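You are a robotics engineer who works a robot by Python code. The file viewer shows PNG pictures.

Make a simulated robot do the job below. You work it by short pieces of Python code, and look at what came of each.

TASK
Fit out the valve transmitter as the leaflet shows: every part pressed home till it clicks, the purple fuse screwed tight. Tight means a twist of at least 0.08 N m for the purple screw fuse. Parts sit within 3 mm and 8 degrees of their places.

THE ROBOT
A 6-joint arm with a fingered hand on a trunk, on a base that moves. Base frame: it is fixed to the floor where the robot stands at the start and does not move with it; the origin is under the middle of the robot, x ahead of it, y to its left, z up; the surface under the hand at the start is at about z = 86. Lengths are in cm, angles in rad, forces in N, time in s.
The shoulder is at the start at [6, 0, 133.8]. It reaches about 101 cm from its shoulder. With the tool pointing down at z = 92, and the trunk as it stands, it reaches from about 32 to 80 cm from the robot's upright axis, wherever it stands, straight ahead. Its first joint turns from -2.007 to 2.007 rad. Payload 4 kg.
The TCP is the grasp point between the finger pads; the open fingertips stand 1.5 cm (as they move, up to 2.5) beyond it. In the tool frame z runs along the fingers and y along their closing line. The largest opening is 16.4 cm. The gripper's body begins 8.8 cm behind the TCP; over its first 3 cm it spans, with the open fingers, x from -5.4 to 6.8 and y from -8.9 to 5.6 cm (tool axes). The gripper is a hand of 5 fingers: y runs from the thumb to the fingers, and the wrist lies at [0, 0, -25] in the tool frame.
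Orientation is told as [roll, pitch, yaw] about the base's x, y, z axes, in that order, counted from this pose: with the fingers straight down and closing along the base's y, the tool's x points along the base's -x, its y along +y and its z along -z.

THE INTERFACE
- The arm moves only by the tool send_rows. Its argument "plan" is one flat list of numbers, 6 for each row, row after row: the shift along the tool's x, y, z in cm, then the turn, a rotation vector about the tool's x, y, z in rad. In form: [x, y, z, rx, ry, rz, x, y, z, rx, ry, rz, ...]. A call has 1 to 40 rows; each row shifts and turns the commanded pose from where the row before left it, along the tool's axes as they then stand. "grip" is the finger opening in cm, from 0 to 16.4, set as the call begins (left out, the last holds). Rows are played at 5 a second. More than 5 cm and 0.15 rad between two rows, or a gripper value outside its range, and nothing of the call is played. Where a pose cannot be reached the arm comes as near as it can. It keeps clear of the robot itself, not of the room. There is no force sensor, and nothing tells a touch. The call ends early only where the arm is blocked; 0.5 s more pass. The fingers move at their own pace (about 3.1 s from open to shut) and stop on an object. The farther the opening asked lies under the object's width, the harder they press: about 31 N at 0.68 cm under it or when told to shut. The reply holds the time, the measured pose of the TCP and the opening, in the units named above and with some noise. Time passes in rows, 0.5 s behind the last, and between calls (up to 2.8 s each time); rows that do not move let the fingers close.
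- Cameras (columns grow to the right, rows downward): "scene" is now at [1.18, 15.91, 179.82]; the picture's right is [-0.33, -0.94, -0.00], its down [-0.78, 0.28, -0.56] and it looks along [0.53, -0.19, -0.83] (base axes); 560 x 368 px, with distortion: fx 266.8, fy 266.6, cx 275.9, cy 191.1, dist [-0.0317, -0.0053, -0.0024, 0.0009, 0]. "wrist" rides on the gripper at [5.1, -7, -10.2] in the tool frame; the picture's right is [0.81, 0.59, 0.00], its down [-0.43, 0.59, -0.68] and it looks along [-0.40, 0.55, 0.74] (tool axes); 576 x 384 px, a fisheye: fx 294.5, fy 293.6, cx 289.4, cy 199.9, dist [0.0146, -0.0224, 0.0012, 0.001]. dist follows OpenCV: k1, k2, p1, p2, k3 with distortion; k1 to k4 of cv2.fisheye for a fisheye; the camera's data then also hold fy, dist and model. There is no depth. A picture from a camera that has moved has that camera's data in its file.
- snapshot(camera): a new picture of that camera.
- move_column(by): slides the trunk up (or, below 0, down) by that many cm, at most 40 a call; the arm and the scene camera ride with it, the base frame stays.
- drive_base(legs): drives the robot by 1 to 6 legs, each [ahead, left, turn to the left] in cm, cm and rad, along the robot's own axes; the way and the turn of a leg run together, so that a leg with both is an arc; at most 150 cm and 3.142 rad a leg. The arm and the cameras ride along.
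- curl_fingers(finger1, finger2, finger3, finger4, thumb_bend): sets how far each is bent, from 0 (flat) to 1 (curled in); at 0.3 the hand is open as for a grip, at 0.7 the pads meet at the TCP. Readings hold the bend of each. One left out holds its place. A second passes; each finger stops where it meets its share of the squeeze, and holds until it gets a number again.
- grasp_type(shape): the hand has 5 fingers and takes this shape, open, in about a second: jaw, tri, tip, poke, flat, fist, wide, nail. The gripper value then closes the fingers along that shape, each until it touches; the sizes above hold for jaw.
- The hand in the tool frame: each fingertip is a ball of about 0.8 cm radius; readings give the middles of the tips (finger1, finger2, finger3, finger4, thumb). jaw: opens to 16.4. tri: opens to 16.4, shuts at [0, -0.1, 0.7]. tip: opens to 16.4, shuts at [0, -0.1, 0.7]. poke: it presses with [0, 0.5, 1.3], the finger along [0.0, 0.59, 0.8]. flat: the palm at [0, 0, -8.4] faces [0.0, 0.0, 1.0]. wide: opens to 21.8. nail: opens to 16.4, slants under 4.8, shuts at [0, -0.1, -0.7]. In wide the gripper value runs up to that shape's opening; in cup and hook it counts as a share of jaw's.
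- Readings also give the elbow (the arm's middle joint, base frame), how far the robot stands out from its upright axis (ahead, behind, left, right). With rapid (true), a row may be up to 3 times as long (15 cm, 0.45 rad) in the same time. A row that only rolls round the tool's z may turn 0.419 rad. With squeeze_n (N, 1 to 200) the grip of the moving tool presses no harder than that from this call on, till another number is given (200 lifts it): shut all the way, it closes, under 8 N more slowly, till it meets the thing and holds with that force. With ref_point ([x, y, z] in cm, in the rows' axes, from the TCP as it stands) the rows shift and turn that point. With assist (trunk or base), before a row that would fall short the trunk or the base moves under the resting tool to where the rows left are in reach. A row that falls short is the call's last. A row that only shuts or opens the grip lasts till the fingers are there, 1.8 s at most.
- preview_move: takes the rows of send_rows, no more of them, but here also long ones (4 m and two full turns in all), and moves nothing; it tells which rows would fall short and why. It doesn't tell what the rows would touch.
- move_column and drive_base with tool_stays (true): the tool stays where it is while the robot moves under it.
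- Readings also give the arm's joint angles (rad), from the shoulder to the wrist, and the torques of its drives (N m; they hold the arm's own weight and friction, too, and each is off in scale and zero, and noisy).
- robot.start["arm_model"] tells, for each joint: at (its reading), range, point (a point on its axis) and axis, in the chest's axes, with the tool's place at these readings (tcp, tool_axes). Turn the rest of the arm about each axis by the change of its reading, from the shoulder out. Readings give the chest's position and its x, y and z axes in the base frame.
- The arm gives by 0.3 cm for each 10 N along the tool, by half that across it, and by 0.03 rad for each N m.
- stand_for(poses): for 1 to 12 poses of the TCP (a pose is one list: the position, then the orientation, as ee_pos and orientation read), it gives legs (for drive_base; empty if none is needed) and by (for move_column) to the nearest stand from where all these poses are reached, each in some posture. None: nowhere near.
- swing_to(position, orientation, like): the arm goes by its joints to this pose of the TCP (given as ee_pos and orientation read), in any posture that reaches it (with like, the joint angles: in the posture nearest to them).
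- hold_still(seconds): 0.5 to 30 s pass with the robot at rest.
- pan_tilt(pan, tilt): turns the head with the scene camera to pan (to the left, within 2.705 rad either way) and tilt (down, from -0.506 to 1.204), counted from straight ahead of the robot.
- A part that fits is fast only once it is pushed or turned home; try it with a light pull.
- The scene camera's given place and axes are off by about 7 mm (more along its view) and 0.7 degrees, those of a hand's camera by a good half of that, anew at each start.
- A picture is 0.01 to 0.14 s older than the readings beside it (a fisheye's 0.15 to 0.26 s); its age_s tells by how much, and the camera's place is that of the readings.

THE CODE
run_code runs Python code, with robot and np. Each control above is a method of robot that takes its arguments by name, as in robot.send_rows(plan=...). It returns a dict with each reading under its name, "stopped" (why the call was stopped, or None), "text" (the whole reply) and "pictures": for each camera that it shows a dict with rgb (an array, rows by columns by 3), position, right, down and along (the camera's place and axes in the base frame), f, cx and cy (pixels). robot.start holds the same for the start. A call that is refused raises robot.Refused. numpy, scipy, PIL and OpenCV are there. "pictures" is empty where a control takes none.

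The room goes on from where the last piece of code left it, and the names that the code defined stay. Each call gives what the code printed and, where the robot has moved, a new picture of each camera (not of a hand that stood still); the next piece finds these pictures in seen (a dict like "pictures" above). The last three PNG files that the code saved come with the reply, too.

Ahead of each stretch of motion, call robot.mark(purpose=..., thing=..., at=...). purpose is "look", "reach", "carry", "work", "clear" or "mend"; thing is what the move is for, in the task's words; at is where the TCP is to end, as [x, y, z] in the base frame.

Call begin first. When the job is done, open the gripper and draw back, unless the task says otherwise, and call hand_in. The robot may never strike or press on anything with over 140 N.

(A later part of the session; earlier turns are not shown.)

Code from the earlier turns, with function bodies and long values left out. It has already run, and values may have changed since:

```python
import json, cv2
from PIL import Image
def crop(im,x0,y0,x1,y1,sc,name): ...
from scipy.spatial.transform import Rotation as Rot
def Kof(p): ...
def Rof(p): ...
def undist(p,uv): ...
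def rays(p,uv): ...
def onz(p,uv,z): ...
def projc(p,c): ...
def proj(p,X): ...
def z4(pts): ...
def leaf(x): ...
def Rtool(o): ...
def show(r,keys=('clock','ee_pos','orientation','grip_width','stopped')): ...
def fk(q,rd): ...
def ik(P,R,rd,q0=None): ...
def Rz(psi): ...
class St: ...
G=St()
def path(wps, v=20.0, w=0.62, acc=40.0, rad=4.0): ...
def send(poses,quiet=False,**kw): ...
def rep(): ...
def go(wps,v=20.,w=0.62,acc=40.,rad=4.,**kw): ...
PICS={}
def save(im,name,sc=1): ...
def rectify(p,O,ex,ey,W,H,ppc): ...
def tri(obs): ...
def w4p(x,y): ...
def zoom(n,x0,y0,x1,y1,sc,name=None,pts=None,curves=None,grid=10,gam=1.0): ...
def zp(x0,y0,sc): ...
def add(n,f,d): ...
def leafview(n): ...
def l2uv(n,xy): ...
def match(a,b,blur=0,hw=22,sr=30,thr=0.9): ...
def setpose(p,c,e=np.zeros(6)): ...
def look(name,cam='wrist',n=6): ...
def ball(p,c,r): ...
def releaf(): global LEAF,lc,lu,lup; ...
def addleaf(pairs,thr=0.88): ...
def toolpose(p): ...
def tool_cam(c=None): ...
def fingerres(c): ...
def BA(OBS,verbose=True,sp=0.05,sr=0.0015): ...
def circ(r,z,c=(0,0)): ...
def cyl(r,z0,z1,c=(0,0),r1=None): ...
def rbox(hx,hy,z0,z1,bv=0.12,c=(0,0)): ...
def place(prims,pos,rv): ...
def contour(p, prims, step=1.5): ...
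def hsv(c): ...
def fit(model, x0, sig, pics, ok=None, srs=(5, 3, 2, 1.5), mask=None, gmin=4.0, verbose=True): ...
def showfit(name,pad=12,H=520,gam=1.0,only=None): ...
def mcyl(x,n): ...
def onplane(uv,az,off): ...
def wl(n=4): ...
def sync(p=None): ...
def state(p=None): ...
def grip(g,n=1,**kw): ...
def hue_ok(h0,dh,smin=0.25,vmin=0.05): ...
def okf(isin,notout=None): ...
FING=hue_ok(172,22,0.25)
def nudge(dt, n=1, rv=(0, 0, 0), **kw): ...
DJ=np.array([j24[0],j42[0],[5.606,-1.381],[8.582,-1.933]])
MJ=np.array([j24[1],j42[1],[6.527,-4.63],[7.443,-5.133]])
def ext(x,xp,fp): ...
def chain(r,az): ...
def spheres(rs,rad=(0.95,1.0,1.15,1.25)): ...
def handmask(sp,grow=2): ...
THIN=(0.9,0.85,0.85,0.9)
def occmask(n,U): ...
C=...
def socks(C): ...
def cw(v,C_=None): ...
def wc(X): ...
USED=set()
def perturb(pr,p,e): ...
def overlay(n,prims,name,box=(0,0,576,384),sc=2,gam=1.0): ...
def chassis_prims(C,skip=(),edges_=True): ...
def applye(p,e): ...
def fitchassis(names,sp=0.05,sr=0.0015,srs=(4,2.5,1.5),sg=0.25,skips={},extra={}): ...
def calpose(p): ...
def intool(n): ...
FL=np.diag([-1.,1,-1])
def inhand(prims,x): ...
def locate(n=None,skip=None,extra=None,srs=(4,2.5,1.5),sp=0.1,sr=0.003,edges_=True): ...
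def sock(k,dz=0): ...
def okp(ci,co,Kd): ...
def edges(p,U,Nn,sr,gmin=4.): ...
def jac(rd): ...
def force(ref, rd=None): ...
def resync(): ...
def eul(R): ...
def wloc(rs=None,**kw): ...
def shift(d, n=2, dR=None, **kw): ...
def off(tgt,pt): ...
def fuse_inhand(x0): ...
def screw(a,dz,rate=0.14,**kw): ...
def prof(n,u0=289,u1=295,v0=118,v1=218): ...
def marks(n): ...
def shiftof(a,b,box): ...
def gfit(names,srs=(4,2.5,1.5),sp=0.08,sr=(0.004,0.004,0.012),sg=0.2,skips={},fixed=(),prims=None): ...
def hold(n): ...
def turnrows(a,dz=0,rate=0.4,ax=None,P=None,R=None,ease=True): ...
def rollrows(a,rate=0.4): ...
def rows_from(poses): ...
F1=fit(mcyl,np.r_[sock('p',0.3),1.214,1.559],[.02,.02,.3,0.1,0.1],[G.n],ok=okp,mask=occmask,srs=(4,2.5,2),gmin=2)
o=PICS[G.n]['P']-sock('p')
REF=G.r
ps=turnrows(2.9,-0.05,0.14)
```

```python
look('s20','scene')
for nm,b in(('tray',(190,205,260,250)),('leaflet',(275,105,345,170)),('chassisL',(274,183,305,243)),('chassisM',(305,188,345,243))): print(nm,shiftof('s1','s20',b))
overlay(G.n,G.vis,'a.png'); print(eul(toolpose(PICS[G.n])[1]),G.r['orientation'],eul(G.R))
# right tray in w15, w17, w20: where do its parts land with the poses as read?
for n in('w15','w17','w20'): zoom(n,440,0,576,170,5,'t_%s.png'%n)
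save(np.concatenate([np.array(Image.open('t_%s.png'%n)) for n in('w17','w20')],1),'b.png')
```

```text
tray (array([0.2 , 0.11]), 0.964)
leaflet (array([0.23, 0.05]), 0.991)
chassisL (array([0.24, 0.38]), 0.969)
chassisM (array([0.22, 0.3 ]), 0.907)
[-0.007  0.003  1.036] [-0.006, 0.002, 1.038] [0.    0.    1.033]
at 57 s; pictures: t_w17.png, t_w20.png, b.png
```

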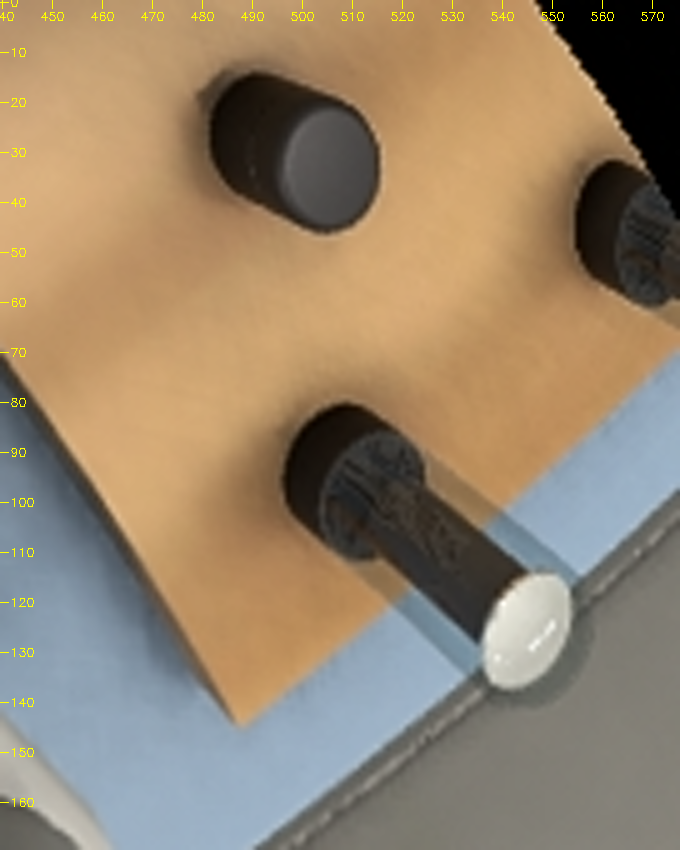

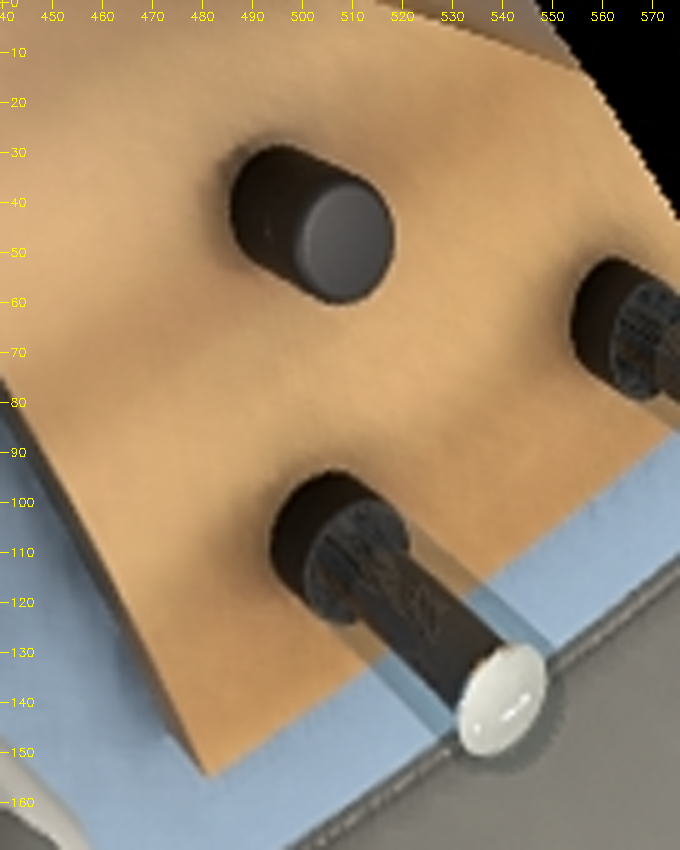

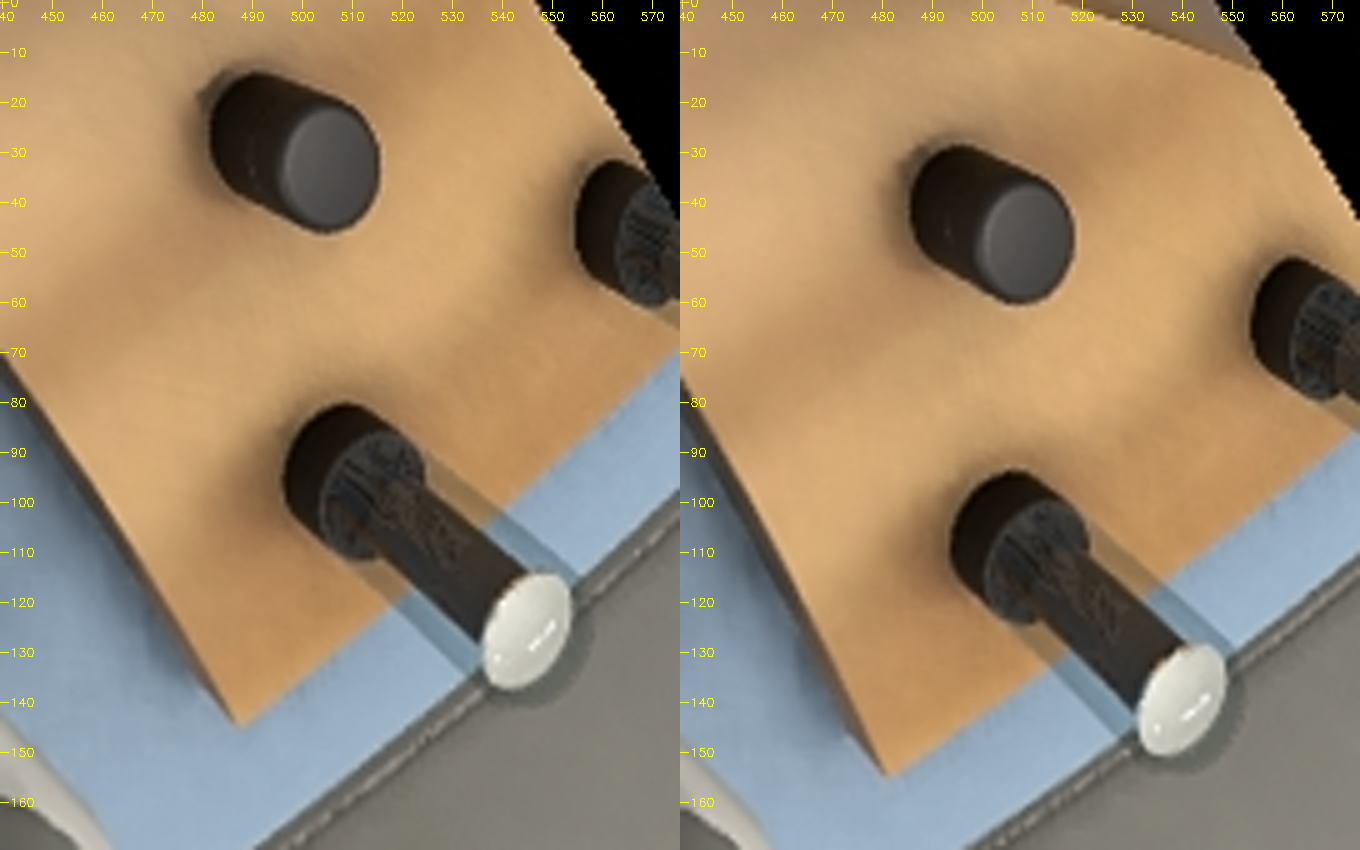

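```python
send([(G.P+[0,0,0.1],G.R),(G.P+[0,0,0.2],G.R),(G.P+[0,0,0.3],G.R)],grip=4.4,quiet=True); print(G.r['grip_width'])
ps=rollrows(-5.8); send(ps,quiet=True)
P,R=wloc(3.0); zoom(G.n,250,110,335,225,8,'a.png',gam=0.55); REF=G.r
G.es=0.7; F1=fit(mcyl,np.r_[sock('p',0.15),1.171,1.683],[.02,.02,.3,0,0],[G.n],ok=okp,mask=occmask,srs=(4,2.5,2),gmin=2); G.es=0.5
print('fuse bottom over socket',F1[:3]-sock('p'))
grip(0.0,1,squeeze_n=14); print(G.r['grip_width'],G.r['joint torques'])
AX=G.P.copy(); ps=[(G.P+[0,0,-0.15],G.R),(G.P+[0,0,-0.3],G.R)]
ps+=turnrows(3.0,-0.08,0.14,P=ps[-1][0]); send(ps,quiet=True)
P,R=wloc(2.0); print('F',force(REF),G.r['joint torques'],G.r['joint angles'],G.r['fingertips'])
zoom(G.n,250,110,335,225,8,'b.png',gam=0.55)
```

```text
3.89
fit [ 0.102 -0.146 -0.069  0.     0.008  0.   ] sd [0.024 0.009 0.016 0.001 0.001 0.001] n [357] rms 0.43
w21 P [ 51.364 -27.339  95.033] [-0.004  0.008  0.555] P-cmd [0.247 0.081 0.07 ] rot [-7.8  4.1  5.3] grip 4.45
fit [ 51.236 -27.448  93.454   1.171   1.683] sd [0.004 0.014 0.018 0.    0.   ] n [196] rms 0.42
fuse bottom over socket [ 0.    -0.06   0.296]
2.24 [-0.69, -20.37, -0.26, -5.26, 0.06, -0.27, -0.39]
fit [-0.148  0.077 -0.067 -0.001 -0.005  0.004] sd [0.01  0.013 0.006 0.001 0.001 0.   ] n [673] rms 0.32
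w22 P [ 51.161 -27.417  94.803] [ 0.012  0.001 -2.445] P-cmd [0.044 0.002 0.22 ] rot [-8.5 -8.7  5.3] grip 2.18
F [ 4.046  5.059 -5.595] [-4.48, -17.38, -0.23, -3.91, 0.93, 0.2, -0.34] [0.469, 0.808, 0.0, 1.916, -0.005, 0.41, 0.073] [[1.8, -0.59, 0.58], [1.03, 1.39, 0.63], [-1.0, 1.12, 0.57], [-1.6, -0.51, 0.59], [0.03, -1.82, 0.56]]
at 69 s; pictures: scene, wrist, a.png, b.png
```

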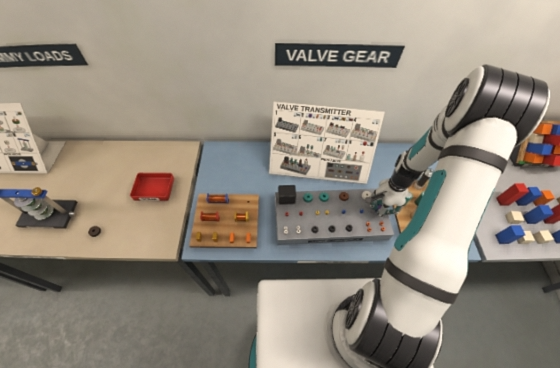

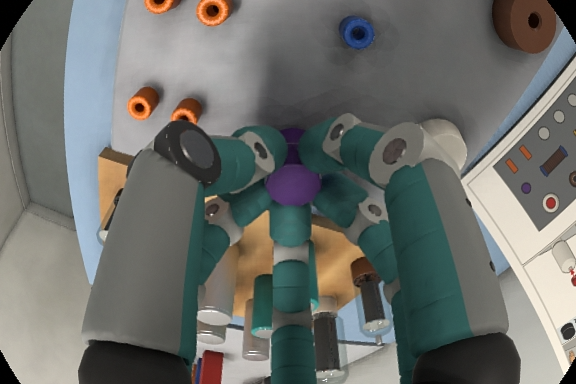

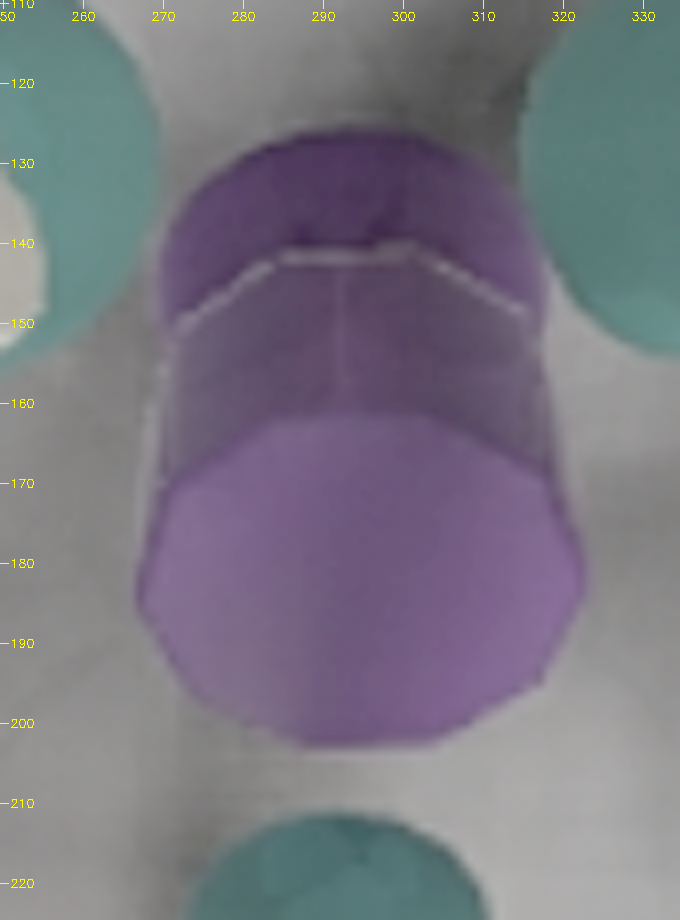

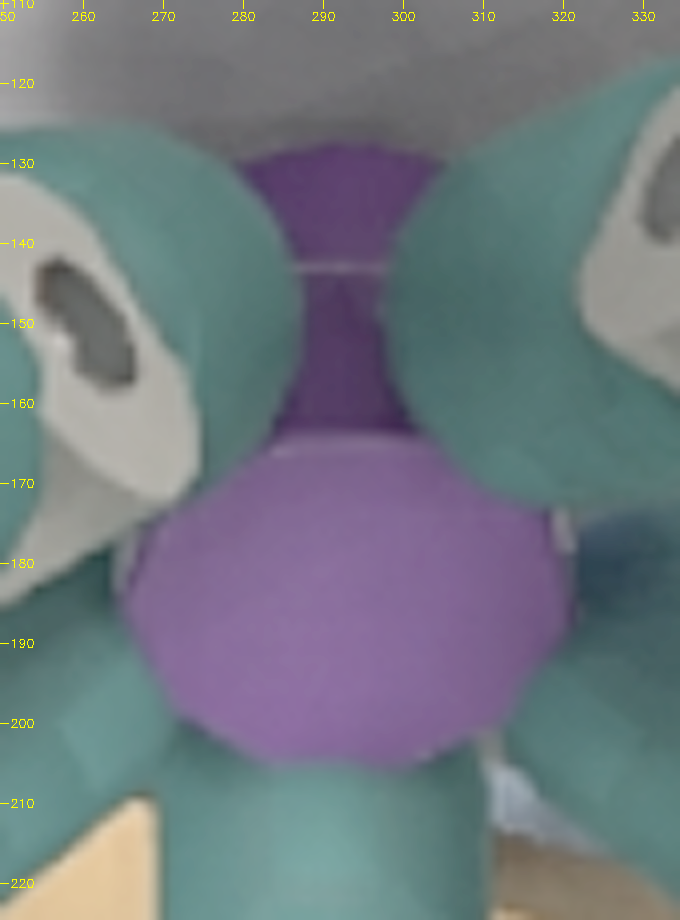

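```python
print([(n,PICS[n]['age_s']) for n in ('w13','w14','w15','w17','w18','w19','w20','w21','w22')])
ps=turnrows(2.8,-0.05,0.14); send(ps,quiet=True)
P,R=wloc(2.0,srs=(7,5,3,2,1.5)); print('F',force(REF),G.r['joint torques'],G.r['joint angles'],G.r['fingertips'])
zoom(G.n,250,110,335,225,8,'b.png',gam=0.55)
```

```text
[('w13', 0.249), ('w14', 0.229), ('w15', 0.244), ('w17', 0.248), ('w18', 0.247), ('w19', 0.228), ('w20', 0.231), ('w21', 0.233), ('w22', 0.228)]
fit [ 0.221 -0.011 -0.149 -0.003  0.002  0.01 ] sd [0.012 0.006 0.012 0.001 0.001 0.   ] n [880] rms 0.29
w23 P [ 51.258 -27.291  94.724] [-0.004  0.008  1.045] P-cmd [0.141 0.129 0.191] rot [-8.9  0.5 11.5] grip 2.24
F [ 2.692 -1.971 -4.073] [-1.82, -19.79, -0.44, -6.66, 0.15, -0.89, -0.25] [0.464, 0.806, 0.0, 1.922, -0.009, 0.405, 2.882] [[1.8, -0.59, 0.58], [1.03, 1.39, 0.63], [-0.91, 1.22, 0.57], [-1.51, -0.52, 0.58], [0.03, -1.82, 0.56]]
at 74 s; pictures: scene, wrist, b.png
```

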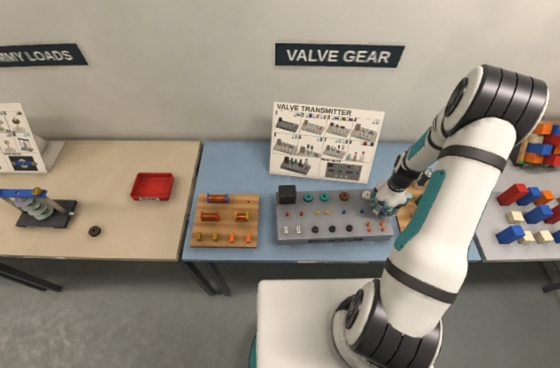

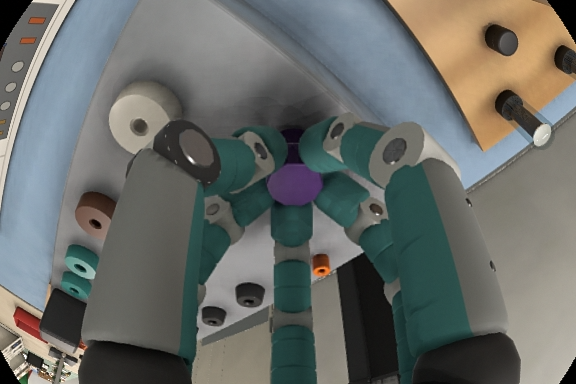

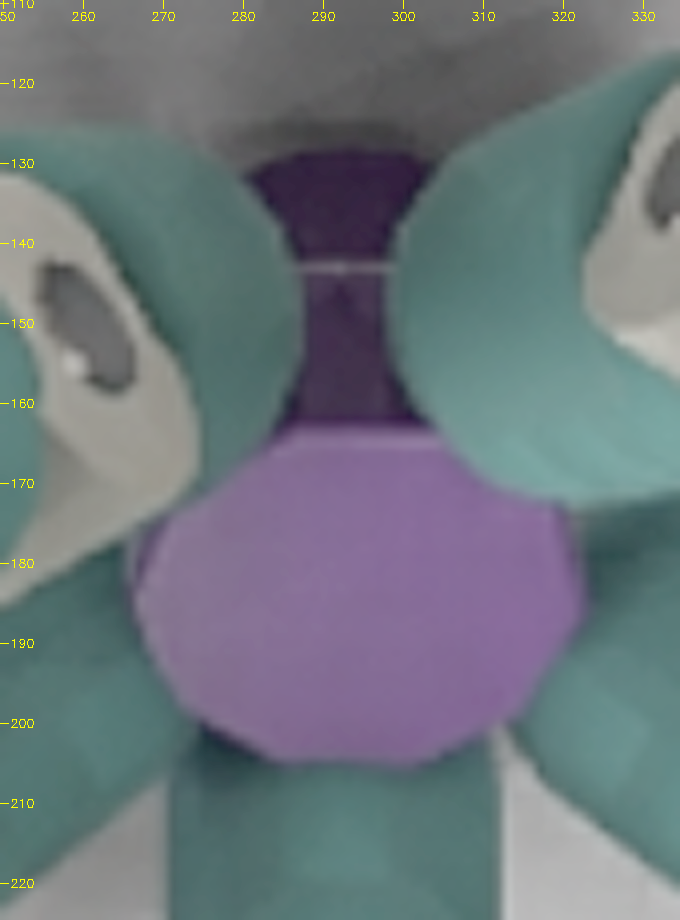

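```python
send([(G.P+[0,0,0.1],G.R),(G.P+[0,0,0.2],G.R),(G.P+[0,0,0.25],G.R)],grip=4.0,quiet=True); z0=[G.r['joint torques'][6]]
ps=rollrows(-4.4); send(ps,quiet=True); z0.append(G.r['joint torques'][6])
P,R=wloc(2.8,srs=(7,5,3,2,1.5)); zoom(G.n,250,110,335,225,8,'a.png',gam=0.55); REF=G.r
grip(0.0,1,squeeze_n=14); print(G.r['grip_width'],G.r['joint torques'],z0)
AX=G.P.copy(); ps=[(G.P+[0,0,-0.12],G.R),(G.P+[0,0,-0.25],G.R)]
send(ps+turnrows(1.0,-0.02,0.14,P=ps[-1][0]),quiet=True); print(1.0,G.r['joint torques'],G.r['grip_width'],G.r['fingertips'])
tot=1.0; tiles=[zoom(wl(),250,110,335,225,4,gam=0.55)]
while G.r['joint torques'][6]<-0.17 and tot<3.5:
    send(turnrows(0.7,-0.014,0.14,ease=False),quiet=True); tot+=0.7; print(tot,G.r['joint torques'],G.r['grip_width'],G.r['fingertips']); tiles.append(zoom(wl(),250,110,335,225,4,gam=0.55))
save(np.concatenate(tiles,1),'b.png')
```

```text
fit [-0.229  0.466 -0.115 -0.001 -0.001 -0.052] sd [0.008 0.007 0.01  0.    0.001 0.   ] n [996] rms 0.32
w24 P [ 51.191 -27.234  94.873] [ 0.005 -0.006 -0.898] P-cmd [0.074 0.185 0.09 ] rot [ -1.2  -8.  -48.2] grip 4.05
2.14 [-1.03, -19.85, -0.21, -5.38, 0.02, -0.11, -0.32] [-0.37, -0.35]
1.0 [-1.88, -18.2, -0.14, -3.37, 0.16, 0.48, -0.28] 2.18 [[1.58, -0.52, 0.57], [0.91, 1.36, 0.61], [-0.98, 1.34, 0.63], [-1.69, -0.5, 0.71], [-0.04, -1.92, 0.55]]
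1.7 [-2.97, -18.22, -0.13, -2.94, 0.68, 0.71, -0.04] 2.24 [[1.53, -0.72, 0.55], [1.1, 1.21, 0.67], [-0.65, 1.49, 0.63], [-1.82, -0.19, 0.64], [-0.02, -1.84, 0.6]]
at 83 s; pictures: scene, wrist, a.png, b.png
```

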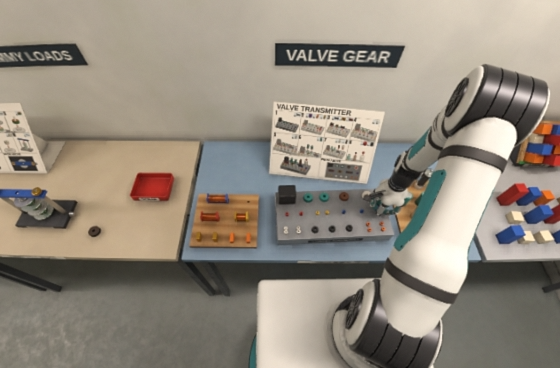

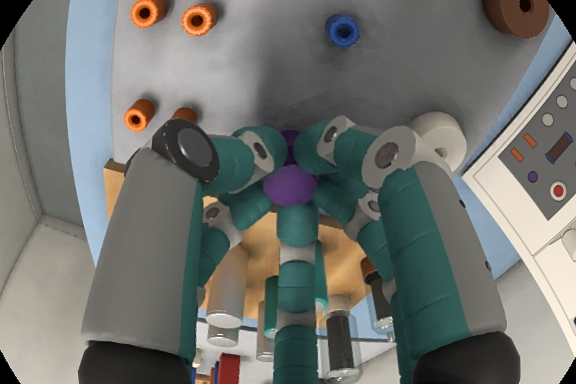

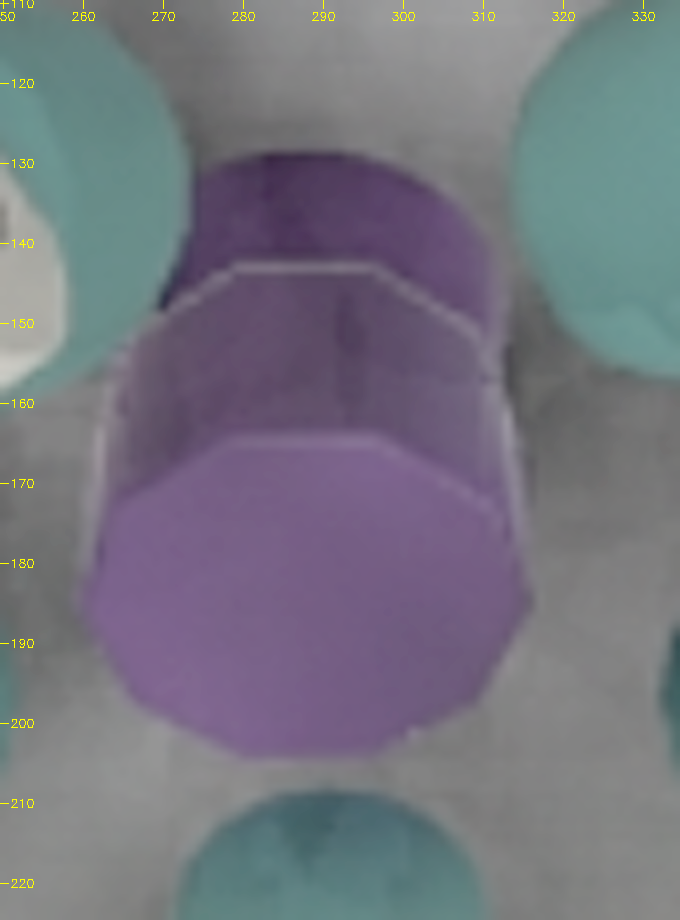

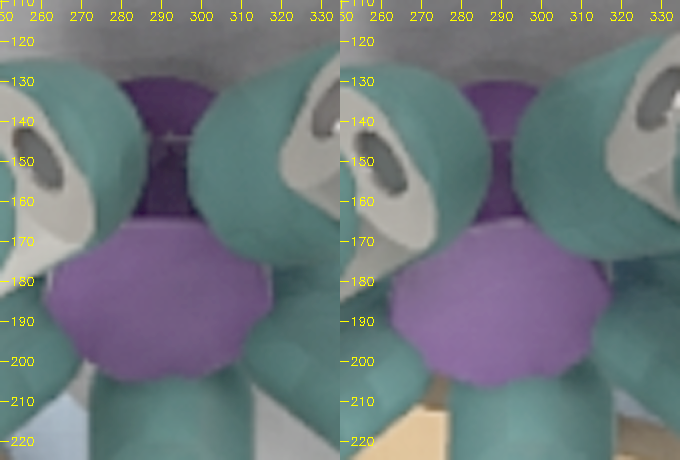

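```python
robot.mark(purpose='clear',thing='purple fuse',at=[51.2,-27.3,101])
grip(4.2,1,squeeze_n=200); print(G.r['grip_width'],G.r['joint torques'])
go([(G.P+[0,0,7],G.R)],v=14)
USED.add('p'); EXTRA=[('occ',cyl(1.27,0,2.9)+sock('p')-[0,0,1.1])]
orange=hue_ok(22,14,0.62); gold=hue_ok(42,12,0.62)
TZ=87.45; TYAW=-0.362-np.pi/2
def blockp(d): return [('hull',rbox(d[0],d[1],0,d[2],0.15))]
def mblock(x,n): return place(blockp(x[4:7]),x[:3],[0,0,x[3]])
p=PICS['w4']; BL={}
for k,uv,h,hy,col in(('o2',(158.5,51),2.3,1.9,orange),('o1',(230.5,44),2.3,1.9,orange),('g2',(314.5,46.5),3,1.45,gold),('g1',(396.5,54),3,1.45,gold)):
    c=onz(p,[uv],TZ+h)[0]
    BL[k]=fit(mblock,[c[0],c[1],TZ,TYAW,0.75,hy,h],[.5,.5,0,.05,.1,.2,.6],['w4'],ok=okf(col,FING),mask=occmask)
    showfit('t%s.png'%k,H=400)
save(np.concatenate([cv2.resize(np.array(Image.open('t%s.png'%k)),(300,420)) for k in BL],1),'a.png')
```

```text
4.23 [-1.24, -20.18, -0.37, -5.7, 0.1, -0.17, -0.36]
t 86.2 ee [51.28, -27.19, 101.73] [0.009, 0.002, -2.547] err [0.16 0.23 0.23] [-6. -7.  3.] grip 4.19 q [0.464, 0.639, 0.0, 1.977, -0.003, 0.517, 0.175]
fit [59.172 21.944 87.45  -1.911  0.629  1.868  2.716] sd [0.176 0.074 0.    0.027 0.025 0.186 0.115] n [37] rms 0.24
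fit [61.441 27.267 87.45  -1.927  0.645  1.753  2.242] sd [0.02  0.026 0.    0.007 0.016 0.021 0.152] n [87] rms 0.22
fit [63.869 33.005 87.45  -1.953  0.583  1.415  2.288] sd [0.103 0.016 0.    0.017 0.025 0.046 0.417] n [48] rms 0.32
fit [65.662 38.562 87.45  -1.924  0.617  1.375  3.217] sd [0.021 0.016 0.    0.012 0.018 0.012 0.086] n [75] rms 0.19
at 86 s; pictures: scene, wrist, tg2.png, tg1.png, a.png
```

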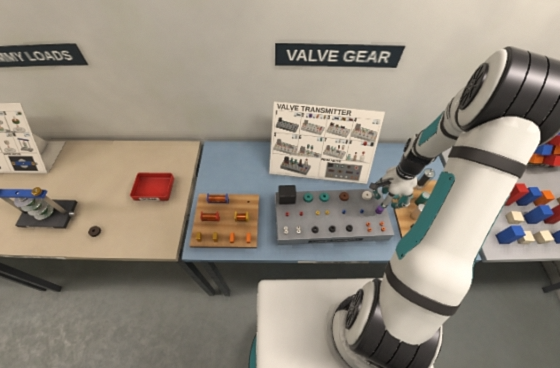

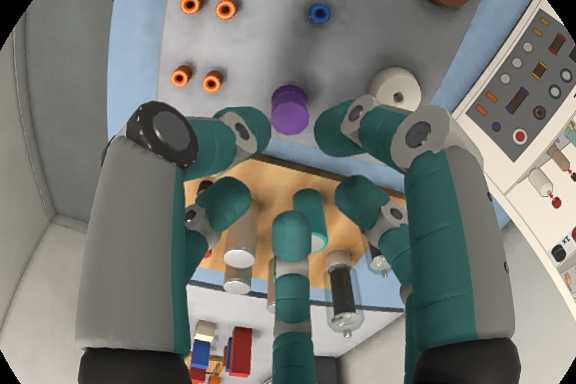

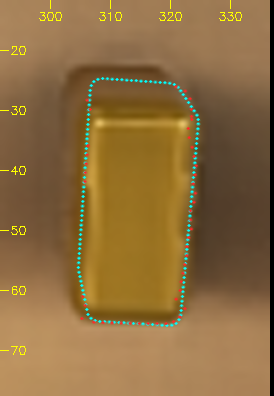

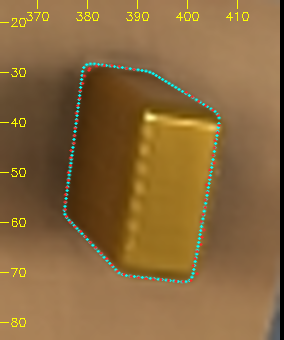

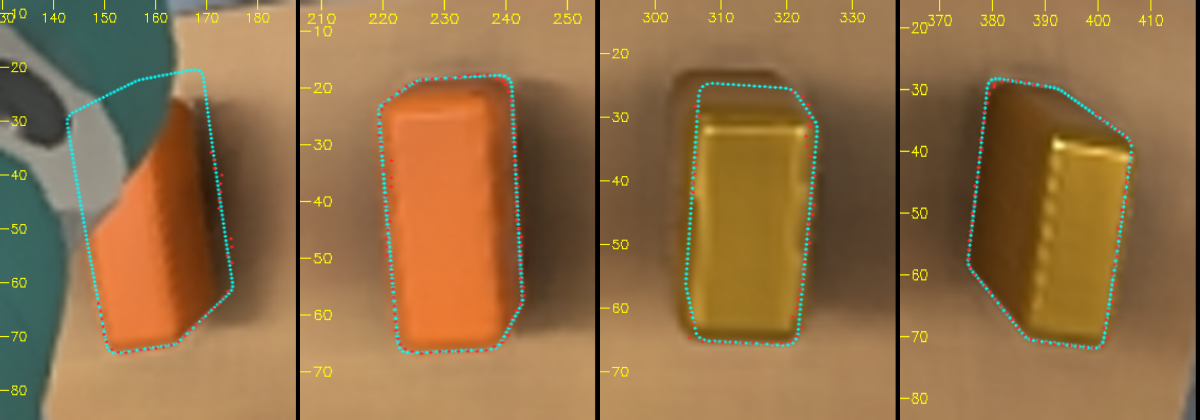

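```python
robot.mark(purpose='reach',thing='orange block',at=[59.3,21.8,89.6])
r=robot.grasp_type(shape='tri'); G.r=r; print(r['fingertips'],r['bend'],r['grip_width'])
T=np.array([59.3,21.8,95.0]); RB=Rz(-1.927+np.pi/2)
ps=path([([54,0,103],Rz(-1.3)),(T+[0,-1,6],Rz(-0.42)),(T,RB)],rad=6,w=0.7)
send(ps+ps[-1:],grip=3.4); print(G.r['fingertips'],G.r['bend'])
p=wl(); save(p['rgb'],'a.png',2)
```

```text
[[10.39, -3.41, -0.44], [5.22, 7.13, 0.73], [-5.15, 7.11, 0.66], [-10.52, -3.41, -0.39], [0.06, -9.0, 0.67]] [0.14, 0.31, 0.31, 0.12, 0.32] 15.71
t 92.0 ee [59.36, 22.12, 94.91] [-0.001, -0.005, -0.352] err [ 0.06  0.32 -0.09] [-3. -4.  4.] grip 3.45 q [-0.679, 0.747, 0.0, 2.066, -0.009, 0.325, -0.873]
[[11.24, -3.66, -1.03], [1.45, 1.98, 0.69], [-1.44, 2.01, 0.56], [-11.31, -3.66, -1.08], [-0.01, -2.46, 0.65]] [0.0, 0.62, 0.62, 0.0, 0.61]
at 92 s; pictures: scene, wrist, a.png
```

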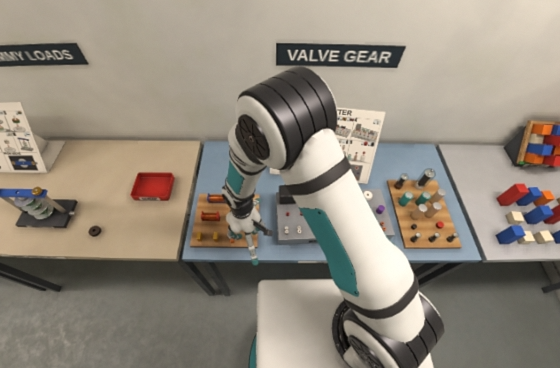

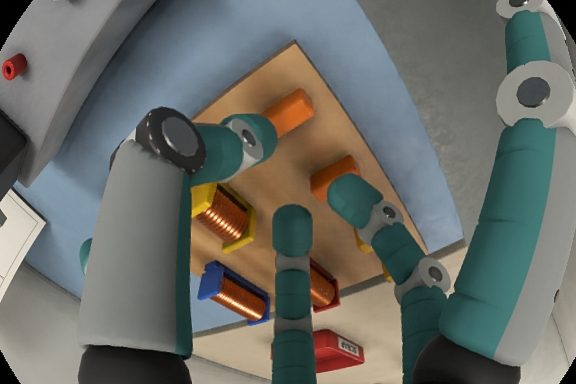

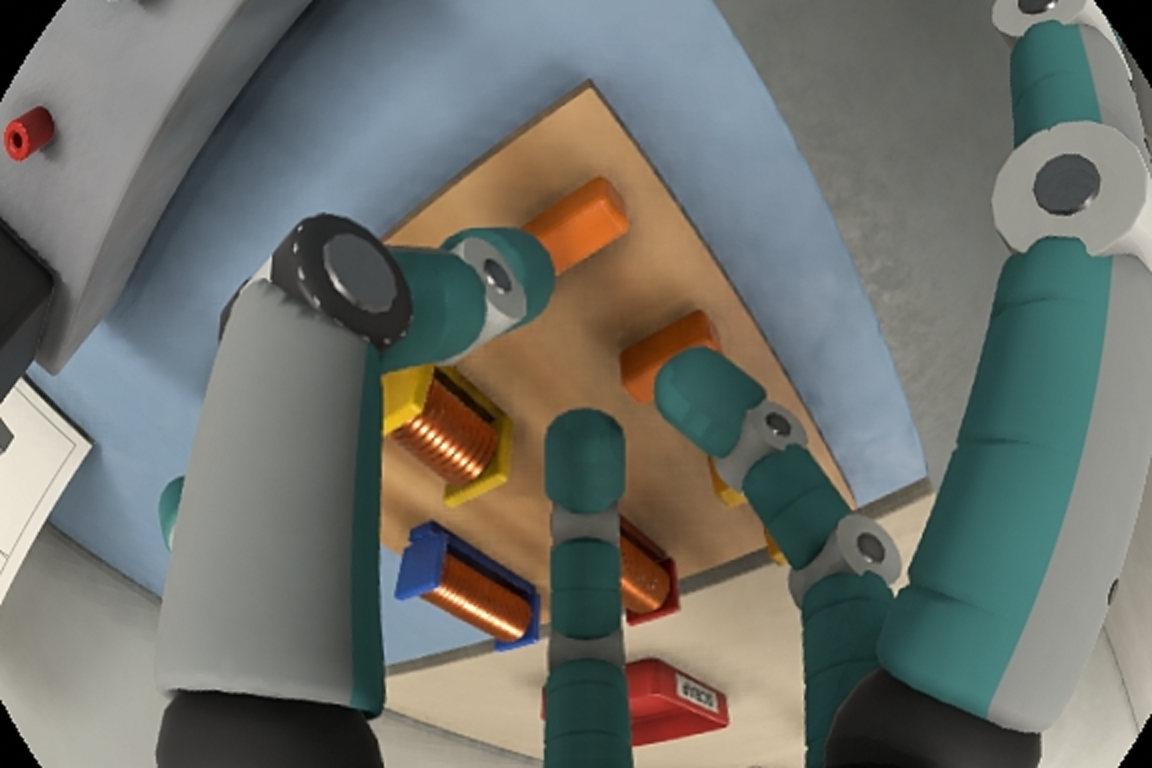

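```python
q=tool_cam(); d_,m_=onplane((519,1),np.radians(-18),-0.85),onplane((533.5,92),np.radians(-18),-0.95); print(d_,m_)
RT=[2.0,2.9,3.8,9.0,11.85]; DJ=np.r_[DJ[:4],[d_]]; MJ=np.r_[MJ[:4],[m_]]
def chain(r,az):
    pts=[(r,np.interp(r,[9,11,11.85],[0.7,-0.4,-1.05])),(ext(r,RT,DJ[:,0]),ext(r,RT,DJ[:,1])),(ext(r,RT,MJ[:,0]),ext(r,RT,MJ[:,1])),(4.9,-9.0)]
    return np.array([[a*np.cos(az),a*np.sin(az),z] for a,z in pts])
def tri_r(r,rt=None): return [11.85,r,r,11.85,r if rt is None else rt]
def setocc(rs,n=None):
    G.occ=handmask(spheres(rs if np.ndim(rs) else [rs]*5,THIN),3); PICS[n or G.n]['occ']=G.occ
setocc(tri_r(2.47)); n1=G.n
# both orange blocks, shared size, w4 allowed a small shift
def m2(x,n):
    pr=place(blockp(x[0:3]),[x[3],x[4],x[9]],[0,0,x[5]])+place(blockp(x[0:3]),[x[6],x[7],x[9]],[0,0,x[8]])
    return pr if n!='w4' else [(k,X+x[10:13]) for k,X in pr]
G.es=0.6
x=fit(m2,[0.625,1.75,2.2,59.3,21.8,-1.927,61.44,27.27,-1.927,TZ,0,0,0],[.05,.05,.3,.4,.4,.03,.4,.4,.03,.15,.12,.12,.1],['w4',n1],ok=okf(orange,FING),mask=occmask,srs=(6,4,2.5,1.5))
showfit('a.png',H=700); OD=x[:3]; BL['o2']=np.r_[x[3:5],x[9],x[5],OD]; BL['o1']=np.r_[x[6:8],x[9],x[8],OD]
print(PICS[n1]['P'],eul(PICS[n1]['R']))
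```

```text
[10.348 -3.434] [ 8.219 -5.949]
fit [ 0.665  1.767  1.942 59.377 21.595 -1.914 61.482 27.302 -1.928 87.572 -0.027 -0.049 -0.003] sd [0.008 0.011 0.038 0.038 0.025 0.008 0.048 0.052 0.006 0.091 0.036 0.079 0.063] n [120, 136] rms 0.24
[59.31  22.075 94.811] [-0.003 -0.004 -0.351]
at 92 s; pictures: a.png
```

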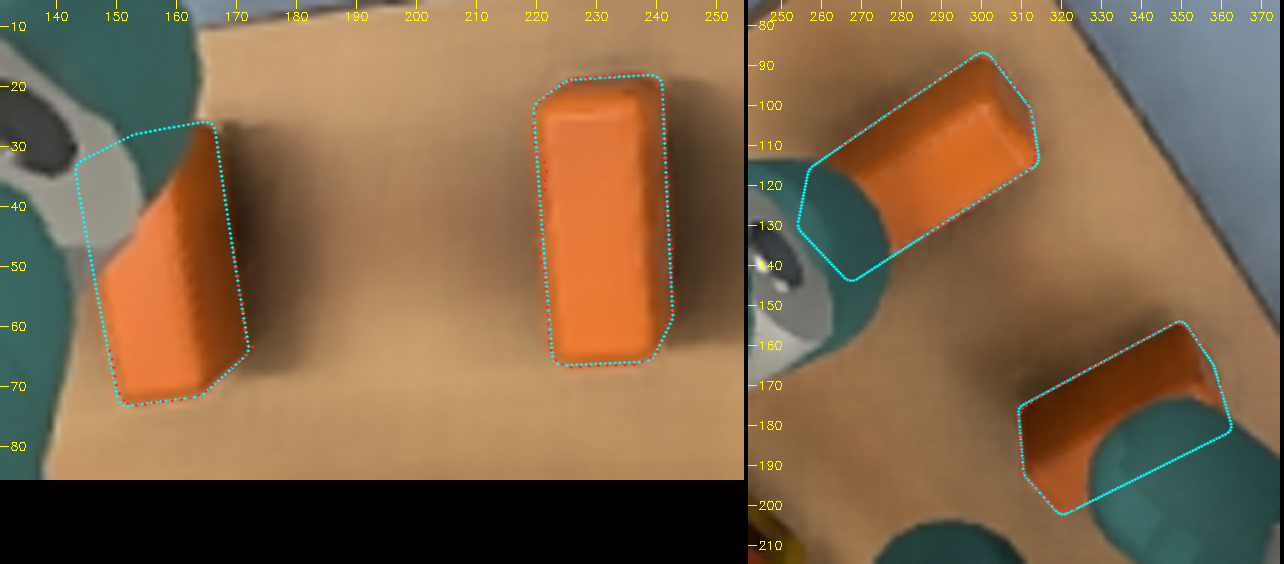

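```python
def totrue(T,Rt,p=None):
    # commanded pose that brings the tool from its pose in picture p to (T,Rt)
    p=p or PICS[G.n]; return p['cmd'][0]+(np.array(T)-p['P']), Rt@p['R'].T@p['cmd'][1]
b=BL['o2']; RB=Rz(b[3]+np.pi/2); T=b[:3]-RB@np.array([0,-0.15,1.75])
Pc,Rc=totrue(T,RB)
ps=path([(Pc+[0,0,2.6],Rc),(Pc,Rc)],v=9,acc=20,rad=1.5); send(ps+ps[-1:])
p=wl(); setocc(tri_r(2.47))
def mhand(prims): return lambda x,_:inhand(prims,x)
OP=blockp(OD)
def blockhand(prims,col,x0,sig=(.3,.3,.1,.02,.02,.04),rs=None,srs=(5,3,2,1.5),mask=True):
    q=intool(G.n); x=fit(mhand(prims),x0,sig,[q],ok=okf(col,FING),mask=occmask if mask else None,srs=srs); return x
H=blockhand(OP,orange,[0,-0.15,1.75,0,0,np.pi/2],sig=(.3,.3,.1,.005,.005,.04)); showfit('a.png')
```

```text
t 94.1 ee [59.42, 21.69, 89.47] [-0.002, -0.004, -0.342] err [ 0.    0.23 -0.04] [-7. -6.  6.] grip 3.45 q [-0.668, 0.894, 0.0, 2.0, -0.01, 0.243, -0.892]
fit [ 0.031 -0.155  1.79   0.    -0.     1.58 ] sd [0.011 0.014 0.022 0.005 0.005 0.006] n [99] rms 0.21
at 94 s; pictures: scene, wrist, a.png
```

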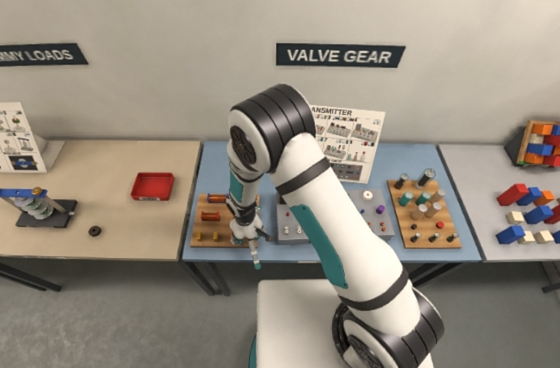

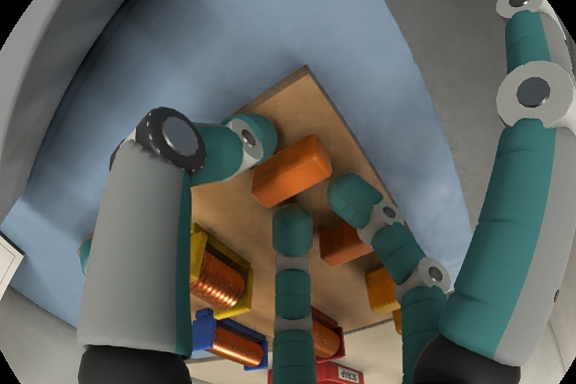

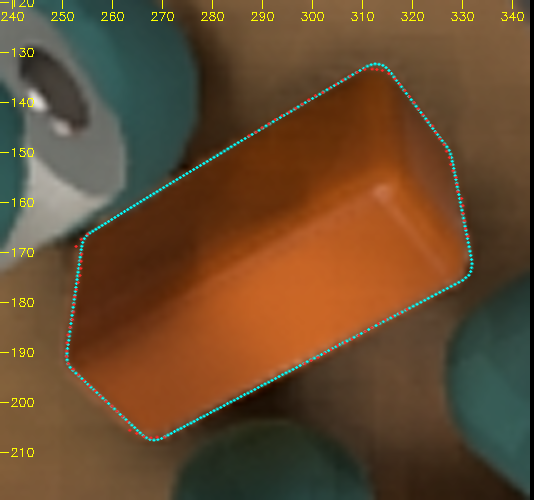

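```python
q=intool(G.n)
x=fit(lambda x,_:inhand(blockp(x[6:9]),x),np.r_[H,OD],[.3,.3,.03,.003,.003,.03,.05,.05,.1],[q],ok=okf(orange,FING),mask=occmask,srs=(2,1.5)); OD=x[6:9]; OP=blockp(OD); H=x[:6]
grip(0.0,1); print(G.r['grip_width'],G.r['fingertips'])
robot.mark(purpose='carry',thing='orange block',at=sock('o1',1.6).tolist())
a=G.P.copy(); RS=Rz(C['yaw']+np.pi/2); T=sock('o1',3.2)-RS@np.array([0,-0.15,1.6])
ps=path([(a+[0,0,2.2],G.R)],v=6,acc=25); send(ps,quiet=True)
ps=path([(a+[-1,-0.5,12.5],G.R),(T+[0.5,6,4.5],RS),(T,RS)],rad=6); send(ps+ps[-1:]*2)
P,R=wloc(tri_r(1.6)); H=blockhand(OP,orange,H,sig=(.3,.3,.2,.05,.05,.05)); showfit('a.png')
overlay(G.n,G.vis,'b.png')
```

```text
fit [ 0.035 -0.16   1.79  -0.    -0.     1.582  0.663  1.762  1.954] sd [0.016 0.022 0.03  0.003 0.003 0.007 0.01  0.009 0.028] n [99] rms 0.20
1.36 [[10.22, -3.3, -0.09], [0.57, 0.95, 0.6], [-0.57, 1.02, 0.46], [-10.45, -3.43, -0.34], [0.08, -1.36, 0.43]]
t 101.7 ee [46.85, -19.66, 97.99] [-0.005, -0.003, -0.307] err [ 0.12  0.33 -0.09] [-6. -1.  2.] grip 1.35 q [0.415, 0.611, 0.0, 2.22, -0.007, 0.304, -2.014]
fit [-0.193 -0.178 -0.006  0.001  0.001 -0.001] sd [0.012 0.011 0.016 0.001 0.001 0.   ] n [904] rms 0.32
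w29 P [ 46.7   -19.871  98.074] [-0.005 -0.004 -0.306] P-cmd [-0.026  0.123 -0.009] rot [-5.7 -2.7  3.2] grip 1.35
fit [-0.024 -0.018  1.66   0.037  0.024  1.594] sd [0.04  0.044 0.046 0.037 0.042 0.026] n [32] rms 0.24
at 102 s; pictures: scene, wrist, a.png, b.png
```

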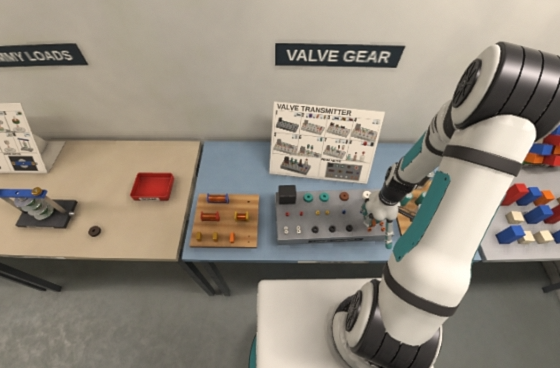

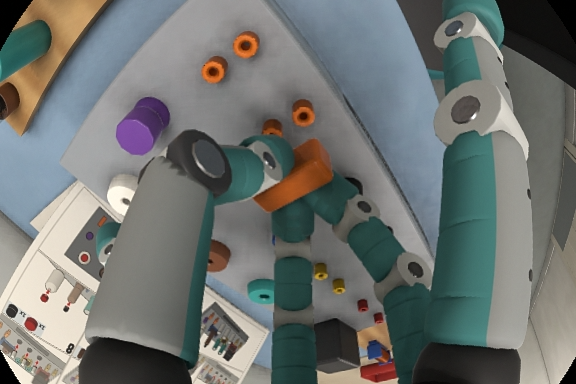

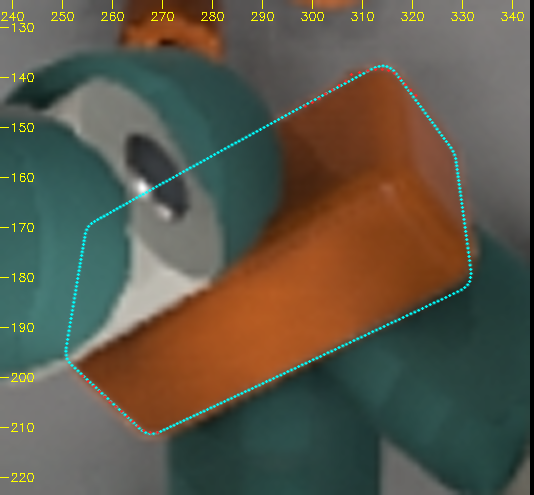

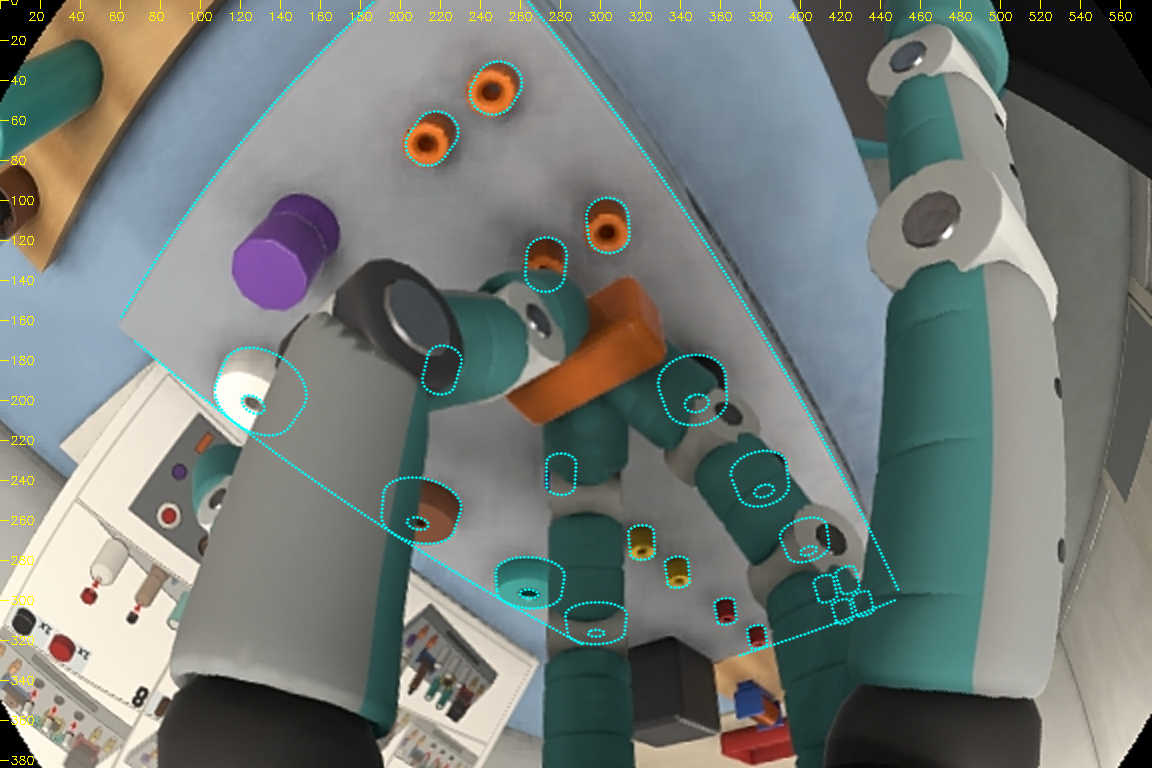

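```python
def tipr(rd=None):
    ft=np.array((rd or G.r)['fingertips']); return np.hypot(ft[:,0],ft[:,1])
def frontmask(rs,grow=2):
    sp=spheres(rs,THIN); return handmask(sp[(sp[:,4]==0)|(sp[:,4]==4)],grow)
def handfit(prims,col,x0,sig=(.3,.3,.2,.05,.05,.05),srs=(4,2.5,1.5),rs=None,ok=None,gmin=4):
    q=intool(G.n); q['occ']=frontmask(tipr() if rs is None else rs)
    return fit(mhand(prims),x0,sig,[q],ok=ok or okf(col),mask=occmask,srs=srs,gmin=gmin)
H=handfit(OP,orange,[0,-0.05,1.65,0,0,np.pi/2]); showfit('a.png')
def partpose(H,p=None):
    p=p or PICS[G.n]; return p['P']+p['R']@H[:3], p['R']@Rot.from_rotvec(H[3:6]).as_matrix()@FL
def parterr(H,k,yaw=None,sym=np.pi):
    X,Rp=partpose(H); yaw=C['yaw'] if yaw is None else yaw
    y=np.arctan2(Rp[1,0],Rp[0,0]); dy=(y-yaw+sym/2)%sym-sym/2 if sym else 0.
    tilt=np.cross([0,0,1],Rp[:,2]); tgt=sock(k) if isinstance(k,str) else np.array(k)
    return X-tgt,np.array([tilt[0],tilt[1],dy])
print(parterr(H,'o1'))
```

```text
fit [-0.021  0.031  1.63  -0.017  0.033  1.565] sd [0.031 0.024 0.039 0.015 0.023 0.015] n [88] rms 0.24
(array([0.053, 0.279, 3.162]), array([ 0.028, -0.002,  0.009]))
at 102 s; pictures: a.png
```

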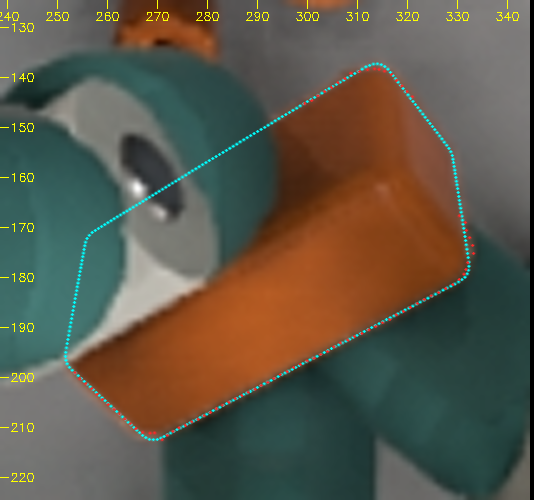

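```python
def align(H,k,gap,kt=0.5,ky=1.0,n=None,yaw=None,sym=np.pi,rest=1,lever=0.8,**kw):
    # move so that the part's foot stands 'gap' over socket k, square to it
    e,w=parterr(H,k,yaw,sym); dR=-w*np.array([kt,kt,ky]); p=PICS[G.n]; arm=p['R']@H[:3]
    d=-e+[0,0,gap]-np.cross(dR,arm)
    n=n or max(2,int(np.ceil(np.linalg.norm(d)/0.9))); t=np.arange(1,n+1)/n; lat=np.minimum(1,t*1.6); ver=t*t*(3-2*t) if n>2 else t
    ps=[(G.P+d*[a,a,b],Rot.from_rotvec(dR*a).as_matrix()@G.R) for a,b in zip(lat,ver)]
    return send(ps+ps[-1:]*rest,quiet=True,**kw)
def check(prims,col,k,H,ref=None,yaw=None,sym=np.pi,**kw):
    wloc(np.maximum(tipr(),1.5)); H=handfit(prims,col,H,**kw); e,w=parterr(H,k,yaw,sym)
    print('>> foot-socket',e.round(3),'tilt/yaw',w.round(3),'F',force(ref).round(1) if ref else '','tips',np.array(G.r['fingertips'])[[1,2,4]].round(2).tolist()); return H
def wloc(rs=None,**kw):
    p=wl()
    if rs is not None: G.occ=handmask(spheres(rs if np.ndim(rs) else [rs]*5,THIN),3)
    p['occ']=G.occ; kw.setdefault('srs',(6,4,2.5,1.5)); P,R=locate(**kw)
    print(G.n,'P',P.round(3),eul(R).round(4),'P-cmd',(P-G.P).round(3),'rot',(Rot.from_matrix(R@G.R.T).as_rotvec()*1000).round(1),'grip',G.r['grip_width']); return P,R
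align(H,'o1',1.35); REF=G.r
H=check(OP,orange,'o1',H); zoom(G.n,230,100,350,225,7,'a.png',gam=0.7)
```

```text
fit [-0.028 -0.004  0.441 -0.001 -0.     0.   ] sd [0.011 0.011 0.018 0.001 0.001 0.   ] n [900] rms 0.34
w30 P [ 46.699 -20.016  96.643] [-0.013 -0.01  -0.315] P-cmd [0.023 0.234 0.373] rot [-1.7 -6.9  3.6] grip 1.36
fit [ 0.006  0.026  1.588 -0.035  0.048  1.566] sd [0.034 0.027 0.041 0.017 0.025 0.016] n [78] rms 0.21
>> foot-socket [0.03  0.122 1.773] tilt/yaw [ 0.038 -0.014 -0.   ] F  tips [[0.72, 1.0, 0.56], [-0.69, 0.97, 0.52], [-0.03, -1.39, 0.6]]
at 103 s; pictures: scene, wrist, a.png
```

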